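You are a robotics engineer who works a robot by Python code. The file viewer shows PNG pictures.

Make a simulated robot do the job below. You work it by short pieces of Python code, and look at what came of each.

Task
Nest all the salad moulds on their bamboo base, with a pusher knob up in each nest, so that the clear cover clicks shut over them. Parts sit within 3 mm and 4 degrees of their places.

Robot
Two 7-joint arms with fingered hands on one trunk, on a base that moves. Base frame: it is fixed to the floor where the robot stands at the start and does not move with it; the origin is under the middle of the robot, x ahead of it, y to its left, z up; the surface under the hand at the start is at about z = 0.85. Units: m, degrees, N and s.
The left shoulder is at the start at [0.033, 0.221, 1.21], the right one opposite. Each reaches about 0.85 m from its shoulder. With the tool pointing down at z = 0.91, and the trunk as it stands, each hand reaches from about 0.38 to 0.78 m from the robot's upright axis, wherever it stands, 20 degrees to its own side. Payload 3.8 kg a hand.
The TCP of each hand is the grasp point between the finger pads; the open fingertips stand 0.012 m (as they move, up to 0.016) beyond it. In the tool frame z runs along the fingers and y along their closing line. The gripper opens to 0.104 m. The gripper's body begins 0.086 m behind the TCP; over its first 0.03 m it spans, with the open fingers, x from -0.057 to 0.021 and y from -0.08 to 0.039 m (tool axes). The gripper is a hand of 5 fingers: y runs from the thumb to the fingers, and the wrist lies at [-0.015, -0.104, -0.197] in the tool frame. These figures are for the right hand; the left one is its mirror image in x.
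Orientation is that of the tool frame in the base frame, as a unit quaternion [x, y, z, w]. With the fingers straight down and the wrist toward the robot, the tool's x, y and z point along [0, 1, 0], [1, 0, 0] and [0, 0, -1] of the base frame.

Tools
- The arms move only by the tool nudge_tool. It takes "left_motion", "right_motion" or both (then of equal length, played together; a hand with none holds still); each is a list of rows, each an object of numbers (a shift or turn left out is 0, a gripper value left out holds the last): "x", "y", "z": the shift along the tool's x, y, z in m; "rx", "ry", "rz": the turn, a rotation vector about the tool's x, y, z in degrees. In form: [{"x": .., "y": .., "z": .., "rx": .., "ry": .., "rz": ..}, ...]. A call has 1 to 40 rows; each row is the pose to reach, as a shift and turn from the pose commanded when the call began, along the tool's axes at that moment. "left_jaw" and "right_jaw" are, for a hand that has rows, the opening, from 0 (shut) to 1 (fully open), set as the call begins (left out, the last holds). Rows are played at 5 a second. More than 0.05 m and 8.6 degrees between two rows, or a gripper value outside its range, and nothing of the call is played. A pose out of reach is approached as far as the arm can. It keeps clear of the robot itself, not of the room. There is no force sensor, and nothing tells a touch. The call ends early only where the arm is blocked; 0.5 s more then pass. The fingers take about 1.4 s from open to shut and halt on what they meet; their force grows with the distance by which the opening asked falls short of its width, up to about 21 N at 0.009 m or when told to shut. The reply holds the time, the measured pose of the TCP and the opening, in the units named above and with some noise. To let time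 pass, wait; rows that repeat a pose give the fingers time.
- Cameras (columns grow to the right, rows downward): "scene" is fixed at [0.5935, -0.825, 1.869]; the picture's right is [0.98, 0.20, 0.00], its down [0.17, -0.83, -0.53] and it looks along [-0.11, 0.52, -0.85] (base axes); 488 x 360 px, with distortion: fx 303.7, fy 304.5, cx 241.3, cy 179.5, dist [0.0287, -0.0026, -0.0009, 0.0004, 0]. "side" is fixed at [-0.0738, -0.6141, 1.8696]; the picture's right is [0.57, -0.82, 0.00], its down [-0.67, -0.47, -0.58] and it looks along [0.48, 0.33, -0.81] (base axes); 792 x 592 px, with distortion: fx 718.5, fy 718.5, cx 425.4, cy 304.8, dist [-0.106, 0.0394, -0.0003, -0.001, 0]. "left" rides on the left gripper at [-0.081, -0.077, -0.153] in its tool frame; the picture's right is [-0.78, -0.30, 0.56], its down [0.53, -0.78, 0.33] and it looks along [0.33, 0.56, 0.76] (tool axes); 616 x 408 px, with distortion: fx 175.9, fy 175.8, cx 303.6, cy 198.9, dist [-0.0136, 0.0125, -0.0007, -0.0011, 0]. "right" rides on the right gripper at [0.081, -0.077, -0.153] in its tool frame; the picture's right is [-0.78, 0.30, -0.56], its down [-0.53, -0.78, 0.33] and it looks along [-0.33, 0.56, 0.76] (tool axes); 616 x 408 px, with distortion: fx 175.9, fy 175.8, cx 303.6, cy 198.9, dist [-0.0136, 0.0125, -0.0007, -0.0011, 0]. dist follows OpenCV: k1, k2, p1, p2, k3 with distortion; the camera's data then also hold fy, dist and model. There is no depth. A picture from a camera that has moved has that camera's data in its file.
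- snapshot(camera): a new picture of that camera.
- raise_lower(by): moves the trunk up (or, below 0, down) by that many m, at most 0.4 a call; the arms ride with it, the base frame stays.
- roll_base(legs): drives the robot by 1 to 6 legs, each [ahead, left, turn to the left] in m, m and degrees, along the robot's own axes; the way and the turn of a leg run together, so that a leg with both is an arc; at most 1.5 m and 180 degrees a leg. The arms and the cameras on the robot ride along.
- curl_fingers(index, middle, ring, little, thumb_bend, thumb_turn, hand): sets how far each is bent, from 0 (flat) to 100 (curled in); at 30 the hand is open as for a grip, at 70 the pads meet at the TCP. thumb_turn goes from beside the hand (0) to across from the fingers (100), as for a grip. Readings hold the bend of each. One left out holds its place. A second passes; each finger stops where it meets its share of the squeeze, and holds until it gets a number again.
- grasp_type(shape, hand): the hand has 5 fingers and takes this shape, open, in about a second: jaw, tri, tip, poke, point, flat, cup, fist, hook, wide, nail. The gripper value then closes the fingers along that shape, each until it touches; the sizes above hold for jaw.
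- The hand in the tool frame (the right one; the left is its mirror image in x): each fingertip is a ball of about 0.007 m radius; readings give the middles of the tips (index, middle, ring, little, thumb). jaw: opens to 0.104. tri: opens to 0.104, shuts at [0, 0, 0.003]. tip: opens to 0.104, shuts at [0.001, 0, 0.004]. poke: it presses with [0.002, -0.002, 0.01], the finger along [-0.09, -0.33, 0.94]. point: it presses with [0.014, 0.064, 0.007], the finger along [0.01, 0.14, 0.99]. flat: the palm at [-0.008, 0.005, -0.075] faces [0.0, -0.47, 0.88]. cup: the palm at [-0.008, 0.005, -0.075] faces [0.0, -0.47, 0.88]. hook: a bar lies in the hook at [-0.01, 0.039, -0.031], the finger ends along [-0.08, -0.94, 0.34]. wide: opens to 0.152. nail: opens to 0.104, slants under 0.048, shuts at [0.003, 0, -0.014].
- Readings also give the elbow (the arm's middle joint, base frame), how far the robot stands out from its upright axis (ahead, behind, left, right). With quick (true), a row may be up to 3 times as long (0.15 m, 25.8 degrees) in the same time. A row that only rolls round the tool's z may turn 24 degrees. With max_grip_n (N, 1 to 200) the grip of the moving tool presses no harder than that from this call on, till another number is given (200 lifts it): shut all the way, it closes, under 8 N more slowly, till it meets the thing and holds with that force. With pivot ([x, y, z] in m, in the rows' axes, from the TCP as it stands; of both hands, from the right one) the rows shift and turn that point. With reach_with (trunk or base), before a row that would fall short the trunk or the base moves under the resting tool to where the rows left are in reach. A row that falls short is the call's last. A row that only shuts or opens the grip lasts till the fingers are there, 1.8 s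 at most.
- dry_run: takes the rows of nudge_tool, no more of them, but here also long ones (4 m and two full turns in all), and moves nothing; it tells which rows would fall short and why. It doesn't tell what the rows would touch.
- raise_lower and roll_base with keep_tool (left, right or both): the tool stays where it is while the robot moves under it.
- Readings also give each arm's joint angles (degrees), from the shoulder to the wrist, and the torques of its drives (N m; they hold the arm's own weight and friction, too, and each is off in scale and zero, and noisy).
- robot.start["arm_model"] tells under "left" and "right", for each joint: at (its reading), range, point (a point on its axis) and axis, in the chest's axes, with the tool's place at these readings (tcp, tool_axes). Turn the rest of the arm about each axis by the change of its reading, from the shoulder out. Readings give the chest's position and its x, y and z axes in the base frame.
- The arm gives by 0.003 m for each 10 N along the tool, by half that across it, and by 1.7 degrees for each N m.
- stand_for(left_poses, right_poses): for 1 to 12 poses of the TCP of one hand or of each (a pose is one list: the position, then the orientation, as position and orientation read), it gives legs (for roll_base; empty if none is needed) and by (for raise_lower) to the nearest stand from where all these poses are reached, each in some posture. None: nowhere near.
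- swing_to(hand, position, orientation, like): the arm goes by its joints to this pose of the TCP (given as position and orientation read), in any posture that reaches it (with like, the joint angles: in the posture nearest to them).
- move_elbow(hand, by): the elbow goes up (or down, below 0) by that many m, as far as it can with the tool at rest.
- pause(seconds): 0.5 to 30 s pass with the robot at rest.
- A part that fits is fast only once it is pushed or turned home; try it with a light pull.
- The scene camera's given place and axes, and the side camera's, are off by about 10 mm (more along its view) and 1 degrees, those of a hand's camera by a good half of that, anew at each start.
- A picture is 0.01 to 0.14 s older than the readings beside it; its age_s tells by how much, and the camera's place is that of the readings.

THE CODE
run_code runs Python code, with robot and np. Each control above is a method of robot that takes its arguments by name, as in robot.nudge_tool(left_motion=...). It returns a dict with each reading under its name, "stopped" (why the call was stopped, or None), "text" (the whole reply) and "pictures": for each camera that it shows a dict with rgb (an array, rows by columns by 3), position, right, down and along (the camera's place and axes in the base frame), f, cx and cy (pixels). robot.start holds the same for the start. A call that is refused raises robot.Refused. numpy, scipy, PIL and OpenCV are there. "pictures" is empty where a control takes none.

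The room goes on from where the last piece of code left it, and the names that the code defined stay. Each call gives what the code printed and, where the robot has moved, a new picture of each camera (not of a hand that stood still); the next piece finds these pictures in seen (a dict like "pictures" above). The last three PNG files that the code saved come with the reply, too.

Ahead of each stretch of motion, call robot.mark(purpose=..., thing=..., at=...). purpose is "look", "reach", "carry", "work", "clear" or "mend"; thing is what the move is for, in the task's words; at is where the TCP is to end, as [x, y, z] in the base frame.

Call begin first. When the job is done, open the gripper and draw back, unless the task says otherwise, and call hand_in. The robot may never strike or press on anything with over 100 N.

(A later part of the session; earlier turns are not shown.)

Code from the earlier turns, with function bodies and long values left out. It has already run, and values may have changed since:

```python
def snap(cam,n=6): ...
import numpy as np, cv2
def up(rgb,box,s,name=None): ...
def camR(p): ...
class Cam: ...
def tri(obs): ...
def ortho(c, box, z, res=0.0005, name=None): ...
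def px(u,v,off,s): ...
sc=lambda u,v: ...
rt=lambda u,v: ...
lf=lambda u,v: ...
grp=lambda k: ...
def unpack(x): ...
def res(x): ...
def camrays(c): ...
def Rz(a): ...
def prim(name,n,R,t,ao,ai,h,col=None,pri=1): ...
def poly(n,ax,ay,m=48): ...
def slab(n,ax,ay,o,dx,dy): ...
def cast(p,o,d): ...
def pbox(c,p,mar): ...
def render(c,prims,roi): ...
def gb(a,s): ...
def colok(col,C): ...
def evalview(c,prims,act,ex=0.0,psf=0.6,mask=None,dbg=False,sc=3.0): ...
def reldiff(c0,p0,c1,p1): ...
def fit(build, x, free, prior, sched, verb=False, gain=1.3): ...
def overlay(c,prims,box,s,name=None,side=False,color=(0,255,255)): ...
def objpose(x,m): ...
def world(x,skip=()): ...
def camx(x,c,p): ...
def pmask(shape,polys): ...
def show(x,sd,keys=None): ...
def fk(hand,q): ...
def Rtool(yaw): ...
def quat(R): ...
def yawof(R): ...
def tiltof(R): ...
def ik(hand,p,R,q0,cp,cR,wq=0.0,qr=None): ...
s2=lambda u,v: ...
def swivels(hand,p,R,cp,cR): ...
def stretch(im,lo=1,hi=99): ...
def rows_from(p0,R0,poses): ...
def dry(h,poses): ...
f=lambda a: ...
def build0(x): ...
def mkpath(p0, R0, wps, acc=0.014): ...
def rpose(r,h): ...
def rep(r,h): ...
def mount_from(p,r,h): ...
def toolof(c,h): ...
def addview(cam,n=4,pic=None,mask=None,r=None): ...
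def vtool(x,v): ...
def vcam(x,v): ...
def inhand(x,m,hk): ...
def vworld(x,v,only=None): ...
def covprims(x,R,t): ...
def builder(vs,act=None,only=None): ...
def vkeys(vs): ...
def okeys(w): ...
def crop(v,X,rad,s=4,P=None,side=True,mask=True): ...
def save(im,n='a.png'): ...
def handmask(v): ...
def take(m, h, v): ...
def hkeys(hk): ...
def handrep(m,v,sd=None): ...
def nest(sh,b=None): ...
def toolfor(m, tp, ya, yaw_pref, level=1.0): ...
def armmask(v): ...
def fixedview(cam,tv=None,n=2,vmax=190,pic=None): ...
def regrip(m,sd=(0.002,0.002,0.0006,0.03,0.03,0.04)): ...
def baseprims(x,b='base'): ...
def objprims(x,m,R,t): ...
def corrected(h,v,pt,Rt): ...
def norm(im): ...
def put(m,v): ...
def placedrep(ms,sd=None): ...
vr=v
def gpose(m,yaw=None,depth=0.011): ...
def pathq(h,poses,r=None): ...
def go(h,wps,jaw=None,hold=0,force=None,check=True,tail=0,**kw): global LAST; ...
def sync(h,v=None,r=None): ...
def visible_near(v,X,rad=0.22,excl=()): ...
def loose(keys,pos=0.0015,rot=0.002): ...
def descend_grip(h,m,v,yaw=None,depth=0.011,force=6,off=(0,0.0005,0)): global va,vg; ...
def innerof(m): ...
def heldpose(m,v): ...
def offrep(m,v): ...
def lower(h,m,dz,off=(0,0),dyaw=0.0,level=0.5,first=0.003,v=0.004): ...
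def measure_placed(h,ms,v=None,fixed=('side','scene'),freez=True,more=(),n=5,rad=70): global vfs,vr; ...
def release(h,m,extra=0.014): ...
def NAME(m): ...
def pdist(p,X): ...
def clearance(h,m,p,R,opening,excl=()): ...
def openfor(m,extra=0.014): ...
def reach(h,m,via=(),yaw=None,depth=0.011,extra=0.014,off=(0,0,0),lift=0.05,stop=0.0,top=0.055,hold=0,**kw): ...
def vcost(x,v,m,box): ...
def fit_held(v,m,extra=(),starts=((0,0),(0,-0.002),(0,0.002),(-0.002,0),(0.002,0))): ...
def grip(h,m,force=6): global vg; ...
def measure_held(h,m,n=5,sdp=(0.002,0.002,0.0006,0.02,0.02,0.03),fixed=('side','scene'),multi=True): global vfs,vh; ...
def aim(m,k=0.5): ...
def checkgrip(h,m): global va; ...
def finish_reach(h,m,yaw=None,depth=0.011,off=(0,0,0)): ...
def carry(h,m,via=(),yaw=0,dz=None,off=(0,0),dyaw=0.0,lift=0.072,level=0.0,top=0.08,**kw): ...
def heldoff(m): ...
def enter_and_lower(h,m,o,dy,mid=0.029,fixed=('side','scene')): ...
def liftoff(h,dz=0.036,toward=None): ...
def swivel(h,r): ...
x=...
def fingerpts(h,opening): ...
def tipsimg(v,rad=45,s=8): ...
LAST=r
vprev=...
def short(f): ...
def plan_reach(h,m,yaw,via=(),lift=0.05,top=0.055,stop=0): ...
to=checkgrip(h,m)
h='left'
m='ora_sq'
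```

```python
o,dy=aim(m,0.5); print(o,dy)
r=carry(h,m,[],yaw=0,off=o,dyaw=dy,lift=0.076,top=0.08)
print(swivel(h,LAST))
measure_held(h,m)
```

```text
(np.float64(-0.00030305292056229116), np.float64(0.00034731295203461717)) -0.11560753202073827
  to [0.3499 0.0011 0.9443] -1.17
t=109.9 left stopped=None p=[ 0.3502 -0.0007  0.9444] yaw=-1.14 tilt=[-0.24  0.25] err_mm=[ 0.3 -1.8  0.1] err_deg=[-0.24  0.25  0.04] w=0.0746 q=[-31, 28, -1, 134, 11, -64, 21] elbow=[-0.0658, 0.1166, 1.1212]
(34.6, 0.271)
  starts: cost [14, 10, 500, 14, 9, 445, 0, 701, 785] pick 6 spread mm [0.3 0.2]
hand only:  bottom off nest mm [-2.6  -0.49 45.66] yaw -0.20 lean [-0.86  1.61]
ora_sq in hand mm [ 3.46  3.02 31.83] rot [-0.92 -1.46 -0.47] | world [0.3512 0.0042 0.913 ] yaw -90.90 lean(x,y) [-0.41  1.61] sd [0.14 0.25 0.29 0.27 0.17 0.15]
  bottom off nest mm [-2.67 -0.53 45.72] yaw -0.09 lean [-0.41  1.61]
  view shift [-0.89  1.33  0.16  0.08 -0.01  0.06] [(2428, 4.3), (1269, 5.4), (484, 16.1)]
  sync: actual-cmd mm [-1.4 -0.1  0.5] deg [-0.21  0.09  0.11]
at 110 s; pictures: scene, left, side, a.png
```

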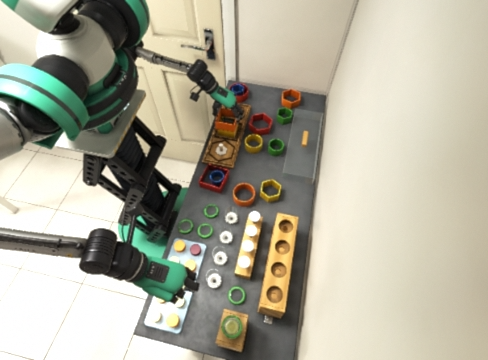

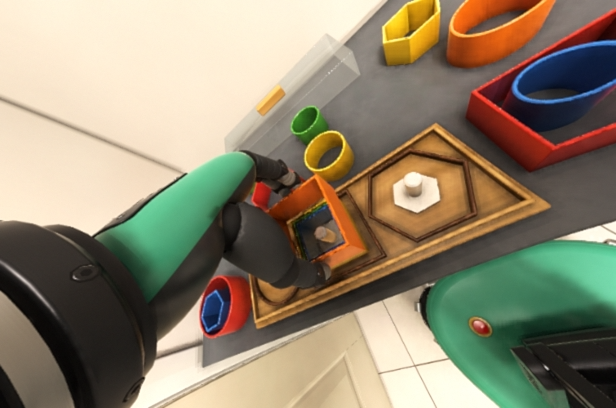

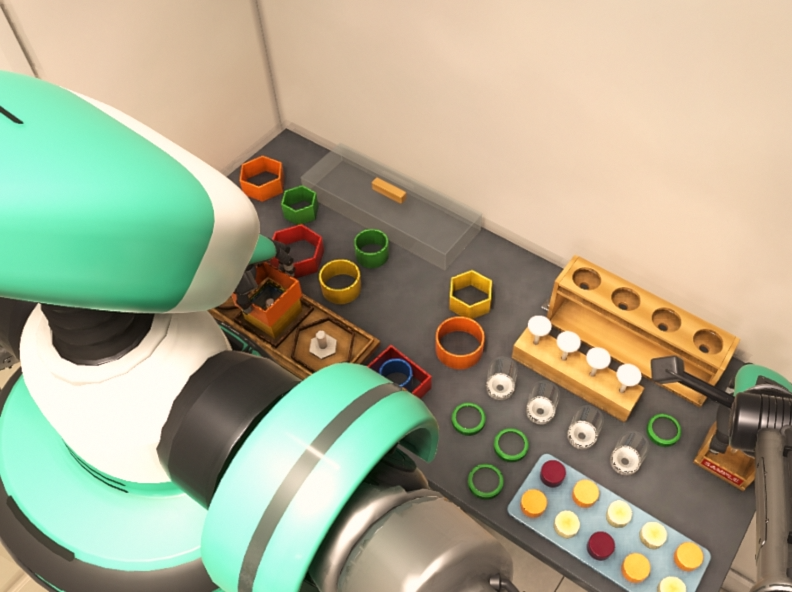

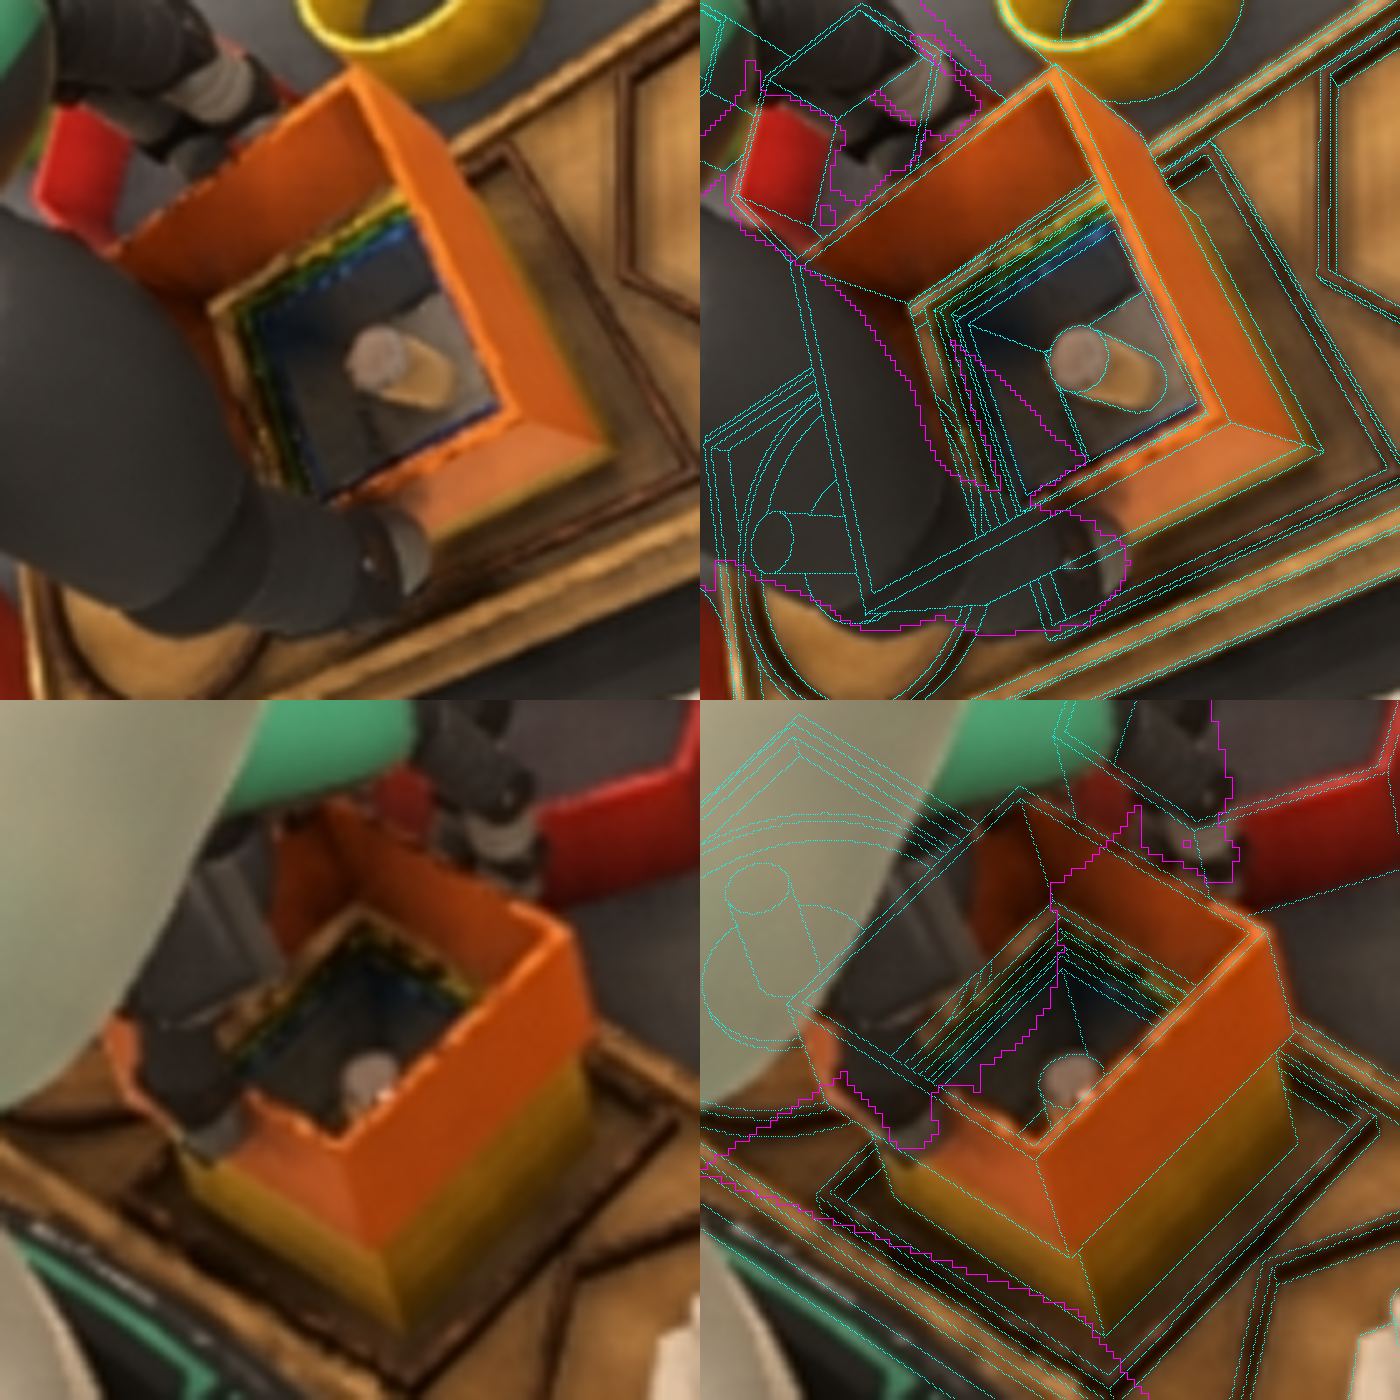

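```python
ok=enter_and_lower(h,m,o,dy); print(ok)
```

```text
move mm [  2.54   0.17 -16.79] deg [ 1.28  0.33 -0.02]
t=111.5 left stopped=None p=[0.3526 0.0004 0.9271] yaw=-1.13 tilt=[1.14 0.47] err_mm=[ 0.4 -0.8 -0.5] err_deg=[-0.12  0.14  0.05] w=0.0755 q=[-30, 27, -3, 131, 8, -62, 21] elbow=[-0.0645, 0.1136, 1.1182]
hand only:  bottom off nest mm [ 0.57  0.37 27.45] yaw -0.16 lean [ 0.2  -0.99]
ora_sq in hand mm [ 4.11  2.99 32.7 ] rot [-0.2 -0.1 -0.5] | world [0.3543 0.0051 0.8946] yaw -90.88 lean(x,y) [ 0.5  -1.09] sd [0.16 0.29 0.36 0.3  0.21 0.14]
  bottom off nest mm [ 0.44  0.4  27.36] yaw -0.06 lean [ 0.5  -1.09]
  view shift [-1.49  1.52 -0.59 -0.07 -0.11 -0.12] [(2093, 5.1), (1172, 5.2), (424, 19.9)]
  sync: actual-cmd mm [-0.7 -0.7 -0.3] deg [-0.15 -0.02  0.11]
  move mm [ -0.89   0.26 -27.33] deg [-0.55 -0.25 -0.05]
t=112.9 left stopped=None p=[0.3531 0.0004 0.8995] yaw=-1.14 tilt=[ 0.73 -0.09] err_mm=[ 1.9 -1.  -0.7] err_deg=[ 0.03 -0.16  0.08] w=0.0755 q=[-30, 26, -4, 126, 7, -56, 21] elbow=[-0.0667, 0.109, 1.1165]
hand only:  bottom off nest mm [0.31 1.79 0.56] yaw -0.21 lean [ 0.08 -0.54]
ora_sq in hand mm [ 4.08  3.25 31.98] rot [ 0.05 -0.22 -0.3 ] | world [0.3542 0.0066 0.8679] yaw -91.04 lean(x,y) [ 0.15 -0.59] sd [0.23 0.31 0.39 0.27 0.29 0.15]
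  bottom off nest mm [0.27 1.87 0.57] yaw -0.23 lean [ 0.15 -0.59]
  view shift [-1.53  1.66 -0.65  0.01 -0.11 -0.03] [(2027, 5.5), (1058, 6.0), (375, 8.8)]
  sync: actual-cmd mm [-0.5  0.7 -0.4] deg [ 0.01 -0.33  0.18]
True
at 113 s; pictures: scene, left, side, a.png
```

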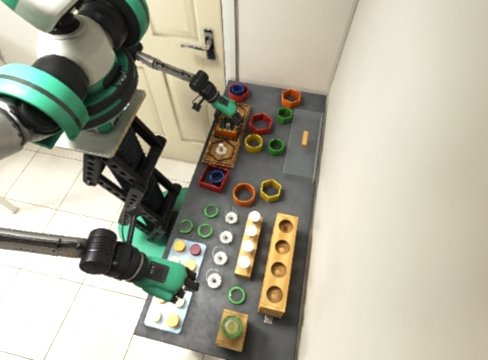

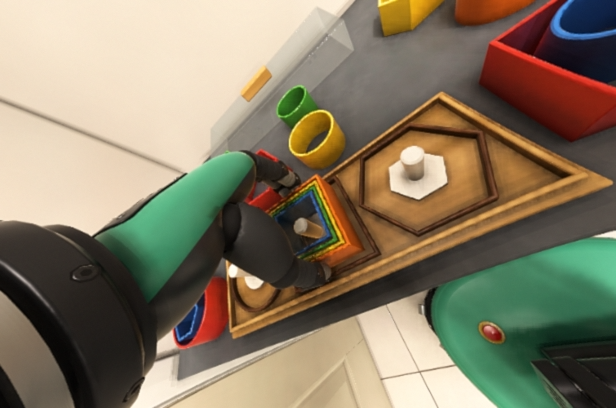

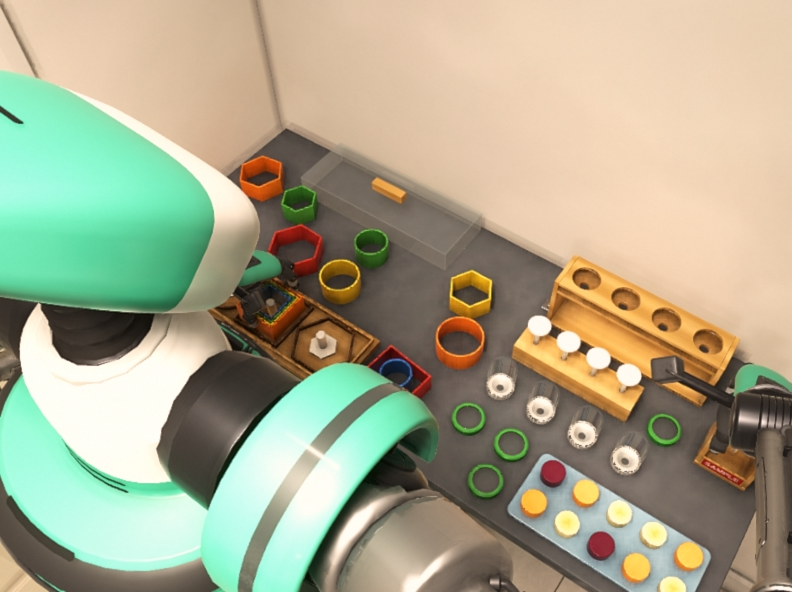

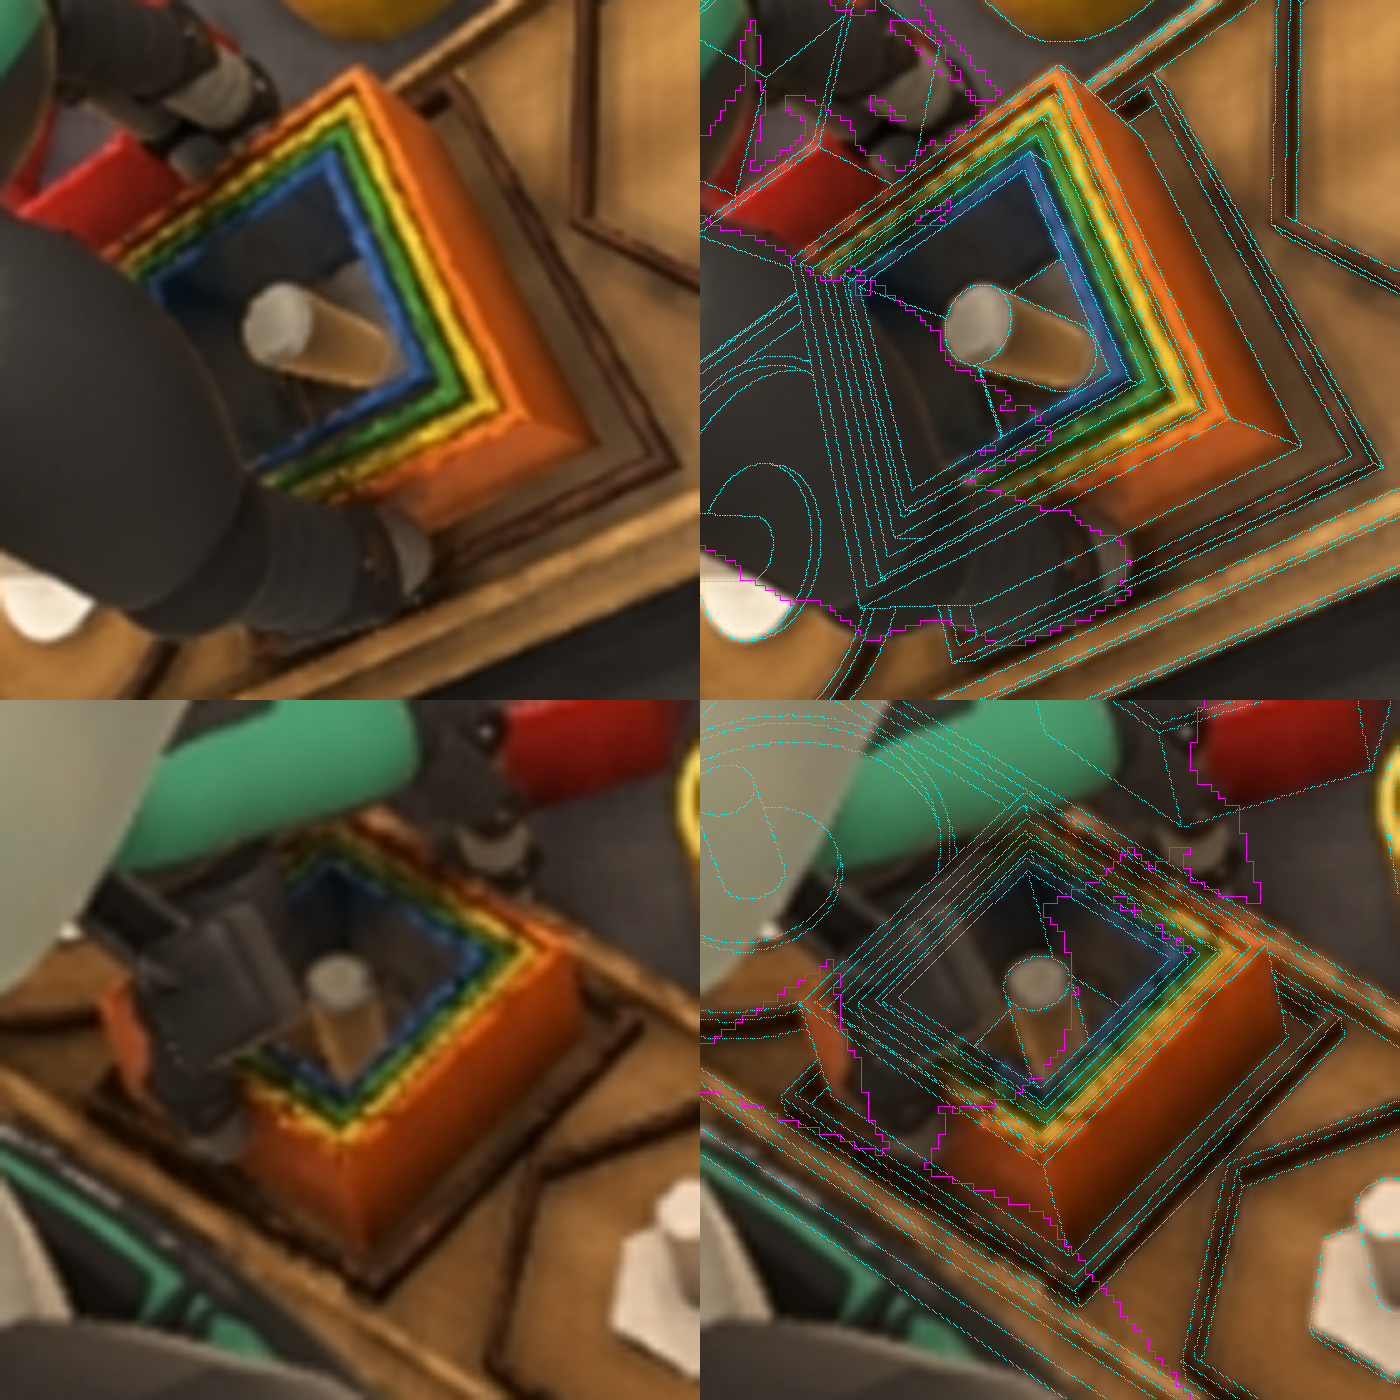

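```python
print(short(lower))
lower(h,m,0.0,off=(0.0001,0.0006),dyaw=0,level=0.3)
measure_held(h,m,sdp=(0.0007,0.0007,0.001,0.01,0.01,0.01),multi=False,n=4)
```

```text
nest + NULL m split + NULL|self '_' <CALL 1> 1 <B_SUBSCR > <CALL 1> <UNPACK_SEQUENCE 2> ->N, na vtool + NULL x vh <CALL 2> <UNPACK_SEQUENCE 2> ->p, R 
 WHERE m <B_SUBSCR > ->hk inhand + NULL x m, hk <CALL 3> <UNPACK_SEQUENCE 2> ->Ro, to R, Ro <B_OP @> ->Rw np pi 2 <B_OP /> np pi 3 <B_OP /> ('sq', 'hex') <CONST_KEY_MAP 2> get + NULL|self m split + NULL|self '_' <CALL 1> 1 <B_SUBSCR > <CALL 1> ->per 
 per <POP_JUMP_IF_NOT_NONE to L1> 0 <JUMP_FORWARD to L2> na np radians + NULL|self dyaw <CALL 1> <B_OP +> np arctan2 + NULL|self Rw (1, 0) <B_SUBSCR > Rw (0, 0) <B_SUBSCR > <CALL 2> <B_OP -> per 2 <B_OP /> <B_OP +> per <B_OP %> per 2 <B_OP /> <B_OP -> ->da 
 Rz + NULL da <CALL 1> R <B_OP @> ->Rt Rot from_rotvec + NULL|self np cross + NULL|self Rt Ro <B_OP @> None None <SLICE 2> 2 <TUPLE 2> <B_SUBSCR > <LIST 0> (0, 0, 1.0) <LIST_EXTEND 1> <CALL 2> level <B_OP *> <CALL 1> as_matrix + NULL|self <CALL 0> Rt <B_OP @> ->Rt 
 N, off 0 <B_SUBSCR > off 1 <B_SUBSCR > FZ dz <B_OP +> <LIST 3> <B_OP +> Rt to <B_OP @> <B_OP -> ->pt CMD h <B_SUBSCR > <UNPACK_SEQUENCE 2> ->cp ->cR cp pt p <B_OP -> <B_OP +> ->pc Rt R T <B_OP @> cR <B_OP @> ->Rc 
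 print + NULL '  move mm' np round + NULL|self pc cp <B_OP -> 1000 <B_OP *> 2 <CALL 2> 'deg' np round + NULL|self np degrees + NULL|self Rot from_matrix + NULL|self Rc cR T <B_OP @> <CALL 1> as_rotvec + NULL|self <CALL 0> <CALL 1> 2 <CALL 2> <CALL 4> 
 <LIST 0> ->w 
 cp 2 <B_SUBSCR > pc 2 <B_SUBSCR > <B_OP -> first 0.001 <B_OP +> <COMPARE_OP bool(>)> <POP_JUMP_IF_FALSE to L3> w append + NULL|self np array + NULL|self pc 0 <B_SUBSCR > pc 1 <B_SUBSCR > cp 2 <B_SUBSCR > first <B_OP -> <LIST 3> <CALL 1> Rc 0.003 0 <TUPLE 4> <CALL 1> 
 cp 2 <B_SUBSCR > pc 2 <B_SUBSCR > <B_OP -> 0.02 <COMPARE_OP bool(>)> <POP_JUMP_IF_FALSE to L4> w append + NULL|self pc <LIST 0> (0, 0, 0.009) <LIST_EXTEND 1> <B_OP +> Rc 0.009 0 <TUPLE 4> <CALL 1> 
 w append + NULL|self pc Rc v 0 <TUPLE 4> <CALL 1> 
 go + NULL h w <CALL 2> <RETURN_VALUE >
  move mm [-0.18 -1.19 -0.55] deg [-0.18 -0.05  0.23]
t=113.4 left stopped=None p=[0.3516 0.0004 0.8986] yaw=-1.14 tilt=[ 0.73 -0.09] err_mm=[ 0.6  0.1 -1. ] err_deg=[ 0.21 -0.08 -0.16] w=0.0755 q=[-30, 26, -4, 126, 7, -56, 21] elbow=[-0.069, 0.112, 1.1169]
hand only:  bottom off nest mm [-0.31  0.37  0.64] yaw -0.19 lean [ 0.2  -0.25]
ora_sq in hand mm [ 4.2   3.46 32.07] rot [ 0.07 -0.54 -0.33] | world [0.3538 0.0052 0.8676] yaw -91.04 lean(x,y) [ 0.15 -0.25] sd [0.22 0.32 0.41 0.26 0.28 0.14]
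  bottom off nest mm [-0.14  0.47  0.35] yaw -0.23 lean [ 0.15 -0.25]
  view shift [-0.83  0.68 -1.35 -0.02 -0.09 -0.  ] [(2020, 5.4), (1048, 7.8), (371, 9.2)]
  sync: actual-cmd mm [-0.8  0.4  0. ] deg [ 0.15 -0.28 -0.06]
at 113 s; pictures: scene, side, a.png
```

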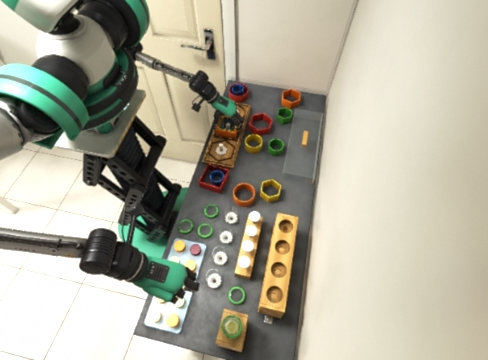

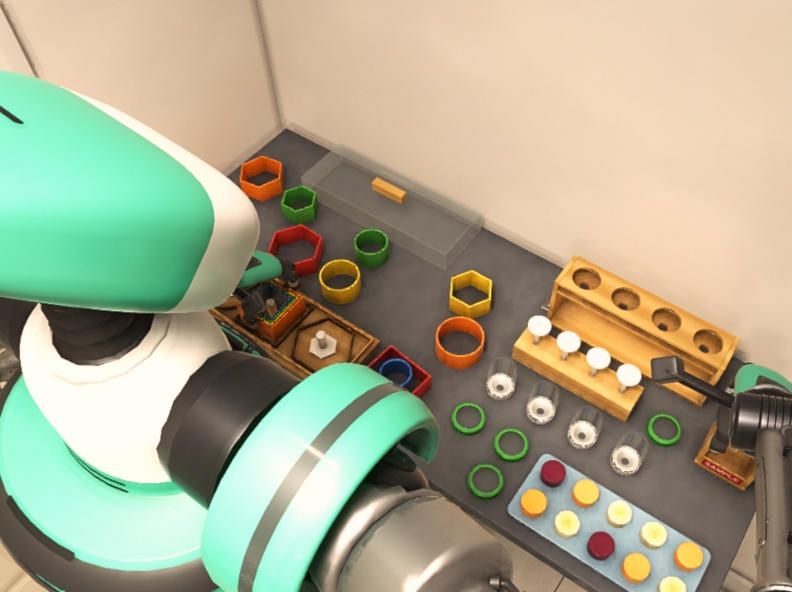

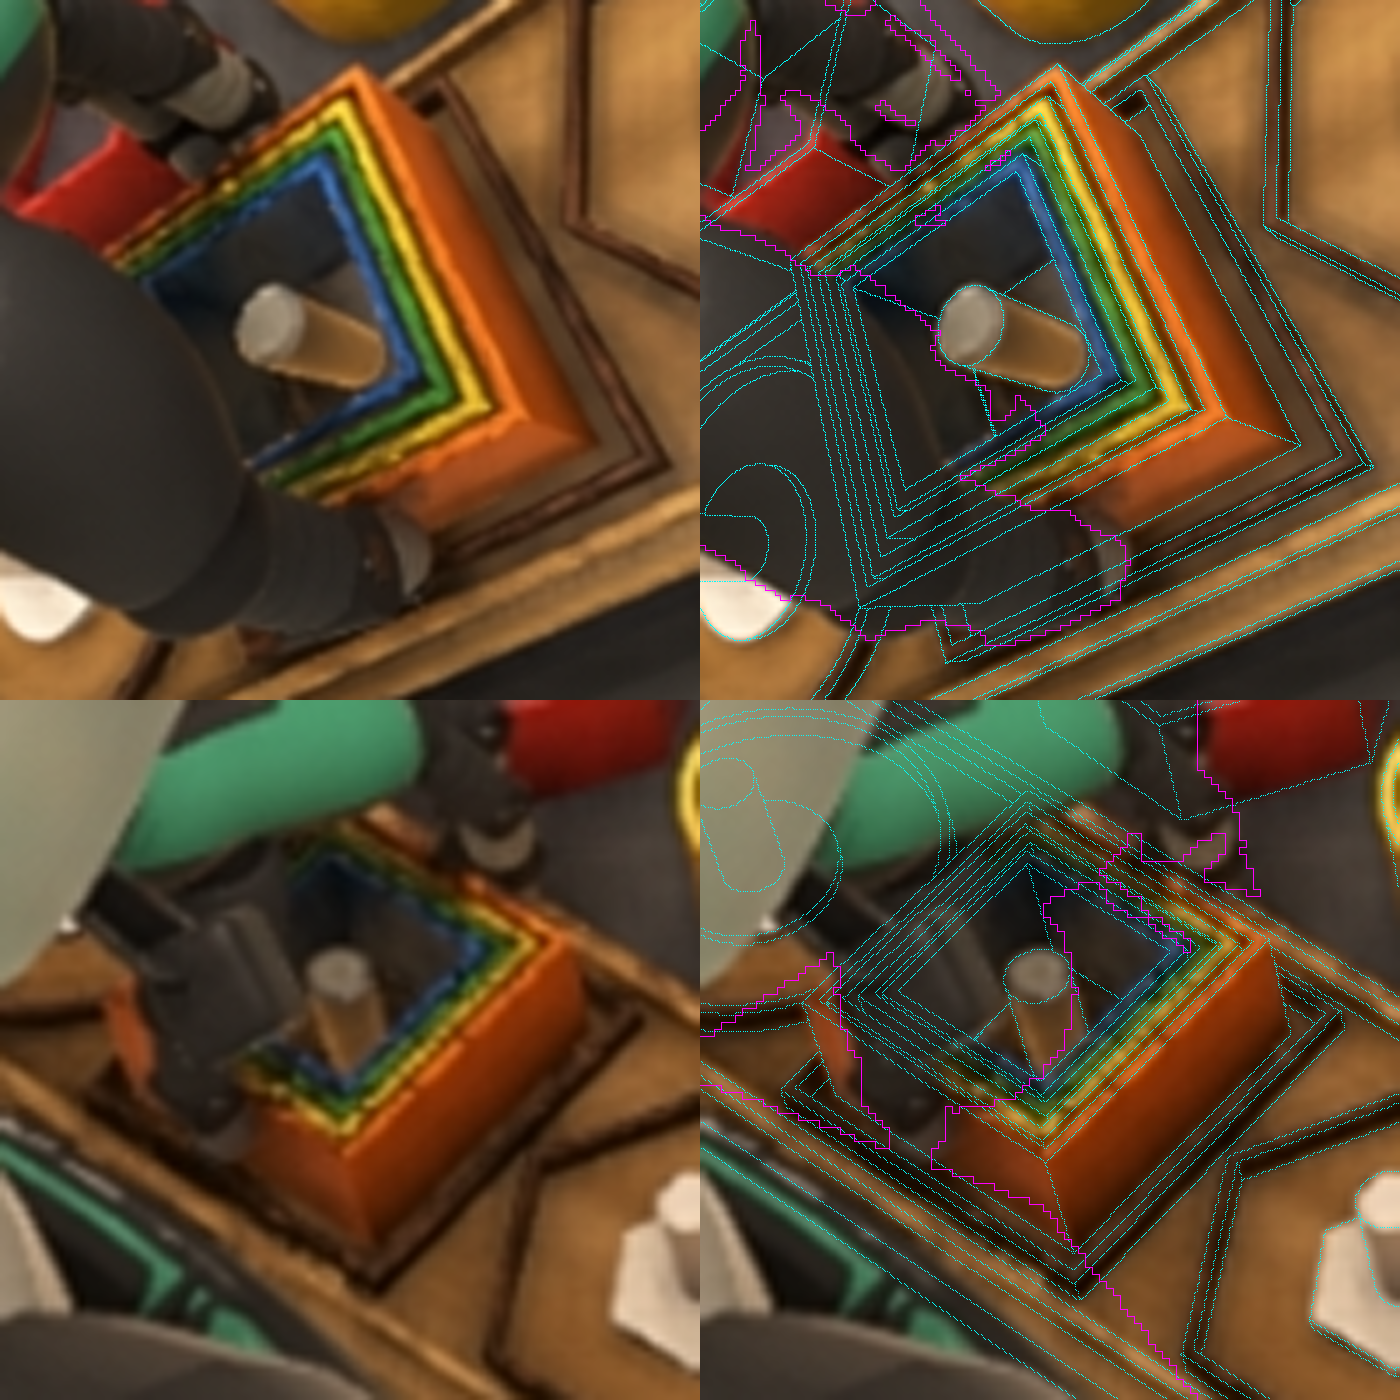

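```python
release(h,m)
measure_placed(h,[m])
sync(h,vr); vprev=vr
m='red_sq'
print({k:round(float(v),4) for k,v in x.items() if k.startswith(m+'.') or k.startswith('blu_cir.')})
print(clearance(h,m,*gpose(m,None),0.104))
P=plan_reach(h,m,None); print(dry(h,P)); print(np.round(pathq(h,P),2))
```

```text
t=114.9 left stopped=None p=[0.3517 0.0006 0.8987] yaw=-1.14 tilt=[ 0.73 -0.09] err_mm=[ 0.8  0.3 -0.9] err_deg=[ 0.2  -0.05 -0.15] w=0.0913 q=[-30, 26, -4, 126, 7, -56, 21] elbow=[-0.0669, 0.1082, 1.1164]
  ora_sq off mm (-0.50, 0.36) z 1.55 yaw -0.36 sd [0.16 0.11 0.33]
   [[(2112, 4.4)], [(1030, 7.2)], [(398, 12.7)]]
  sync: actual-cmd mm [-0.7  0.5  0.1] deg [ 0.16 -0.25 -0.05]
{'red_sq.x': 0.3578, 'red_sq.y': -0.2431, 'red_sq.a': -0.1346, 'red_sq.z': 0.0, 'blu_cir.x': 0.3693, 'blu_cir.y': -0.2423, 'blu_cir.a': 0.0, 'blu_cir.z': 0.0}
[(15.2, 'blu_cir'), (23.4, 'ora_cir'), (54.9, 'base')]
every row is in reach
left fingertips at the last pose, as now bent (base frame): [[0.41, -0.26, 0.878], [0.414, -0.242, 0.878], [0.356, -0.218, 0.939], [0.356, -0.206, 0.946], [0.305, -0.237, 0.879]]
[[-30.68  26.7   -3.57 127.82   7.8  -57.73  20.83   0.    -0.07   0.11   1.12]
 [-30.69  27.42  -2.5  130.96   8.98 -60.84  20.93   0.    -0.07   0.11   1.12]
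 [-29.28  26.86  -3.94 134.03   7.9  -65.01  21.52   0.    -0.06   0.11   1.11]
 [-26.02  23.77 -10.8  134.1    1.86 -67.97  23.     0.    -0.05   0.09   1.1 ]
 [-22.41  19.64 -18.62 132.46  -5.02 -70.36  24.46   0.    -0.04   0.07   1.09]
 [-19.06  15.11 -25.7  129.63 -11.27 -72.22  25.74   0.    -0.03   0.04   1.08]
 [-15.96  10.33 -31.9  125.71 -16.76 -73.51  27.06   0.    -0.02   0.02   1.07]
 [-13.37   5.92 -36.65 121.37 -20.97 -74.21  28.37   0.    -0.    -0.01   1.07]
 [-12.68   4.38 -38.31 116.83 -22.79 -71.59  30.08   0.    -0.    -0.02   1.07]
 [-12.87   4.64 -38.23 114.28 -23.07 -68.94  31.22   0.    -0.    -0.01   1.07]
 [-12.99   4.87 -38.1  112.01 -23.3  -66.61  32.22   0.    -0.    -0.01   1.07]
 [-13.02   4.96 -38.03 110.66 -23.46 -65.28  32.79   0.    -0.    -0.01   1.07]]
at 115 s; pictures: scene, left, side, b.png
```

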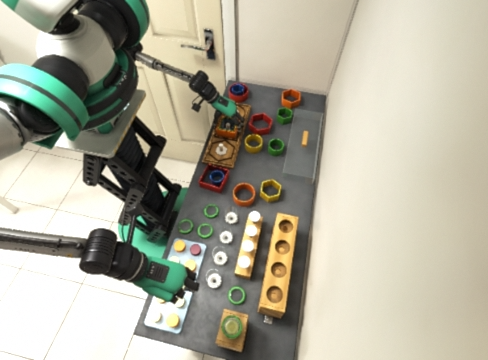

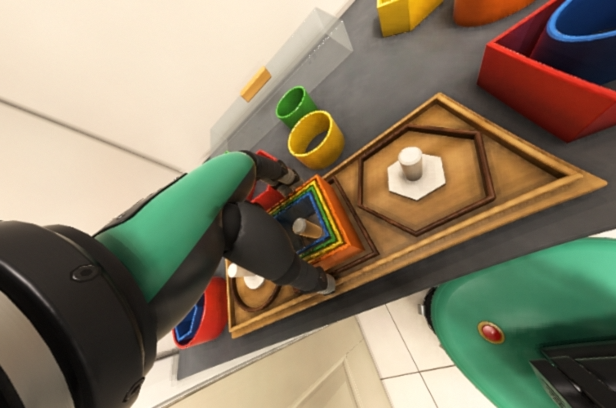

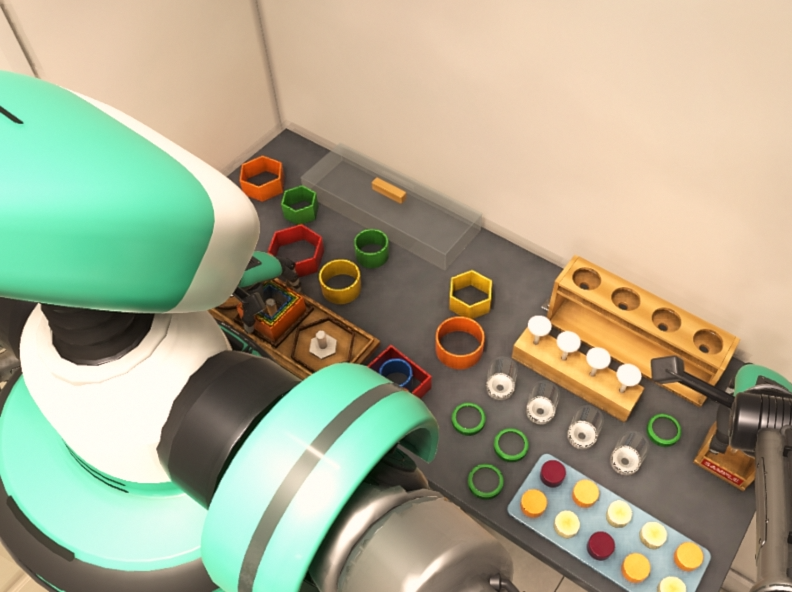

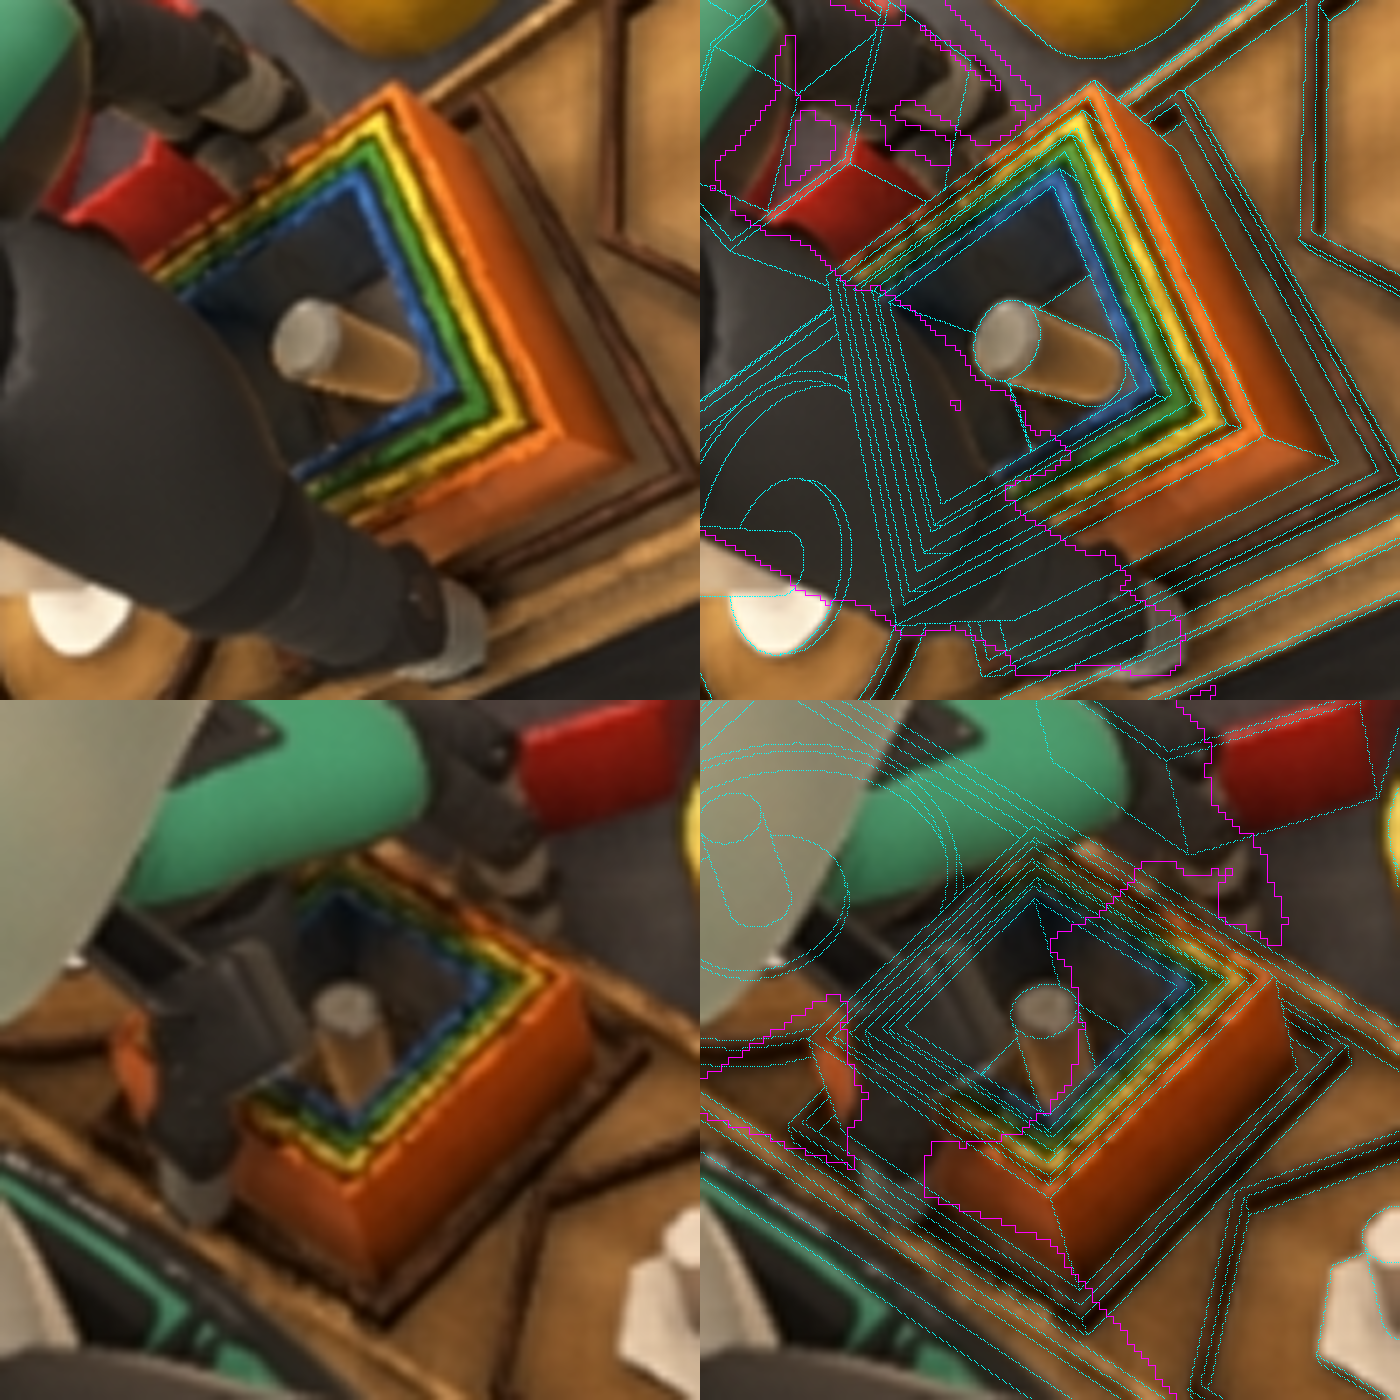

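```python
m='red_sq'
r=reach(h,m,[],yaw=None,extra=0.016,off=(0,-0.002,0),lift=0.045)
print(swivel(h,LAST))
to=checkgrip(h,m)
```

```text
clearance [(13.2, 'blu_cir'), (25.3, 'ora_cir'), (54.7, 'base')]
t=117.8 left stopped=None p=[ 0.3554 -0.2438  0.8826] yaw=-7.38 tilt=[-0.17 -0.15] err_mm=[-0.4 -1.   0.9] err_deg=[-0.17 -0.15  0.33] w=0.1028 q=[-7, 12, -45, 111, -20, -69, 42] elbow=[0.0245, 0.0219, 1.0647]
(4.8, 0.238)
  sync: actual-cmd mm [-1.9 -0.3  1.3] deg [-0.22 -0.31  0.38]
  view shift [-2.09  0.03  0.49 -0.09 -0.21  0.09] obj shift [-0.03  0.17 -0.69] (2153, 6.2)
  in tool mm [ 0.8  3.7 32.9]
at 118 s; pictures: scene, left, side
```

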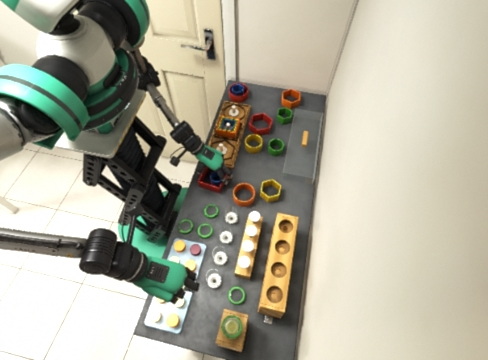

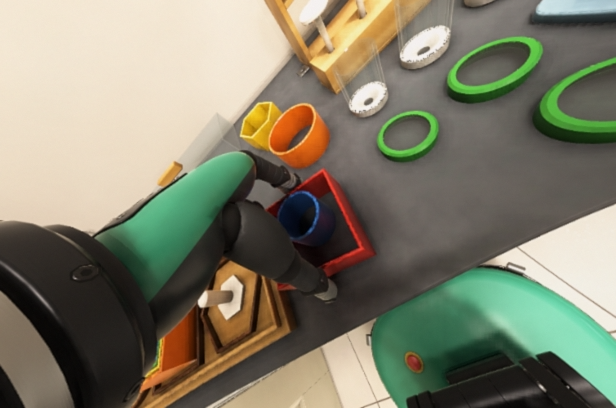

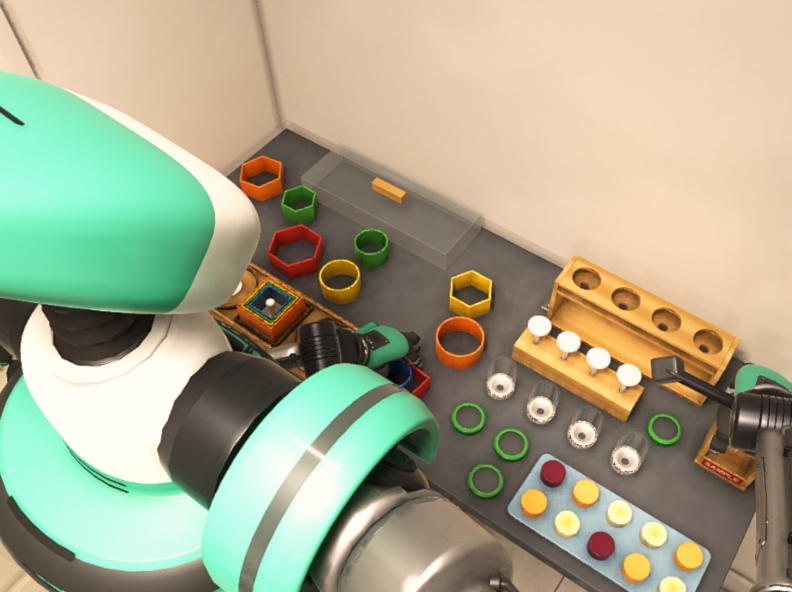

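```python
measure_placed(None,['ora_sq'],more=[vprev])
grip(h,m,6)
```

```text
ora_sq off mm (-0.53, 0.36) z 1.53 yaw -0.33 sd [0.15 0.1  0.31]
   [[(1612, 4.8)], [(588, 5.3)], [(2112, 4.4)]]
t=119.3 left stopped=None p=[ 0.3562 -0.2437  0.8819] yaw=-7.38 tilt=[-0.09 -0.08] err_mm=[ 0.6 -0.8 -0.1] err_deg=[-0.04 -0.05  0.34] w=0.0851 q=[-7, 12, -45, 111, -20, -69, 42] elbow=[0.0245, 0.0219, 1.0647]
   [[-0.0077, 0.0519, 0.0039], [0.0086, 0.0495, 0.004], [0.0253, -0.0075, -0.0597], [0.0359, -0.0073, -0.0658], [0.0006, -0.0495, 0.0024]]
  starts: cost [31, 37, 27, 30, 1052, 549, 28, 0, 1165] pick 7 spread mm [0. 0.]
red_sq in hand mm [ 0.94  3.75 32.35] rot [-0.22  0.25 -0.79] | world [ 0.3574 -0.243   0.8499] yaw -7.60 lean(x,y) [-0.2  -0.23]
at 119 s; pictures: scene, left, side, b.png, a.png
```

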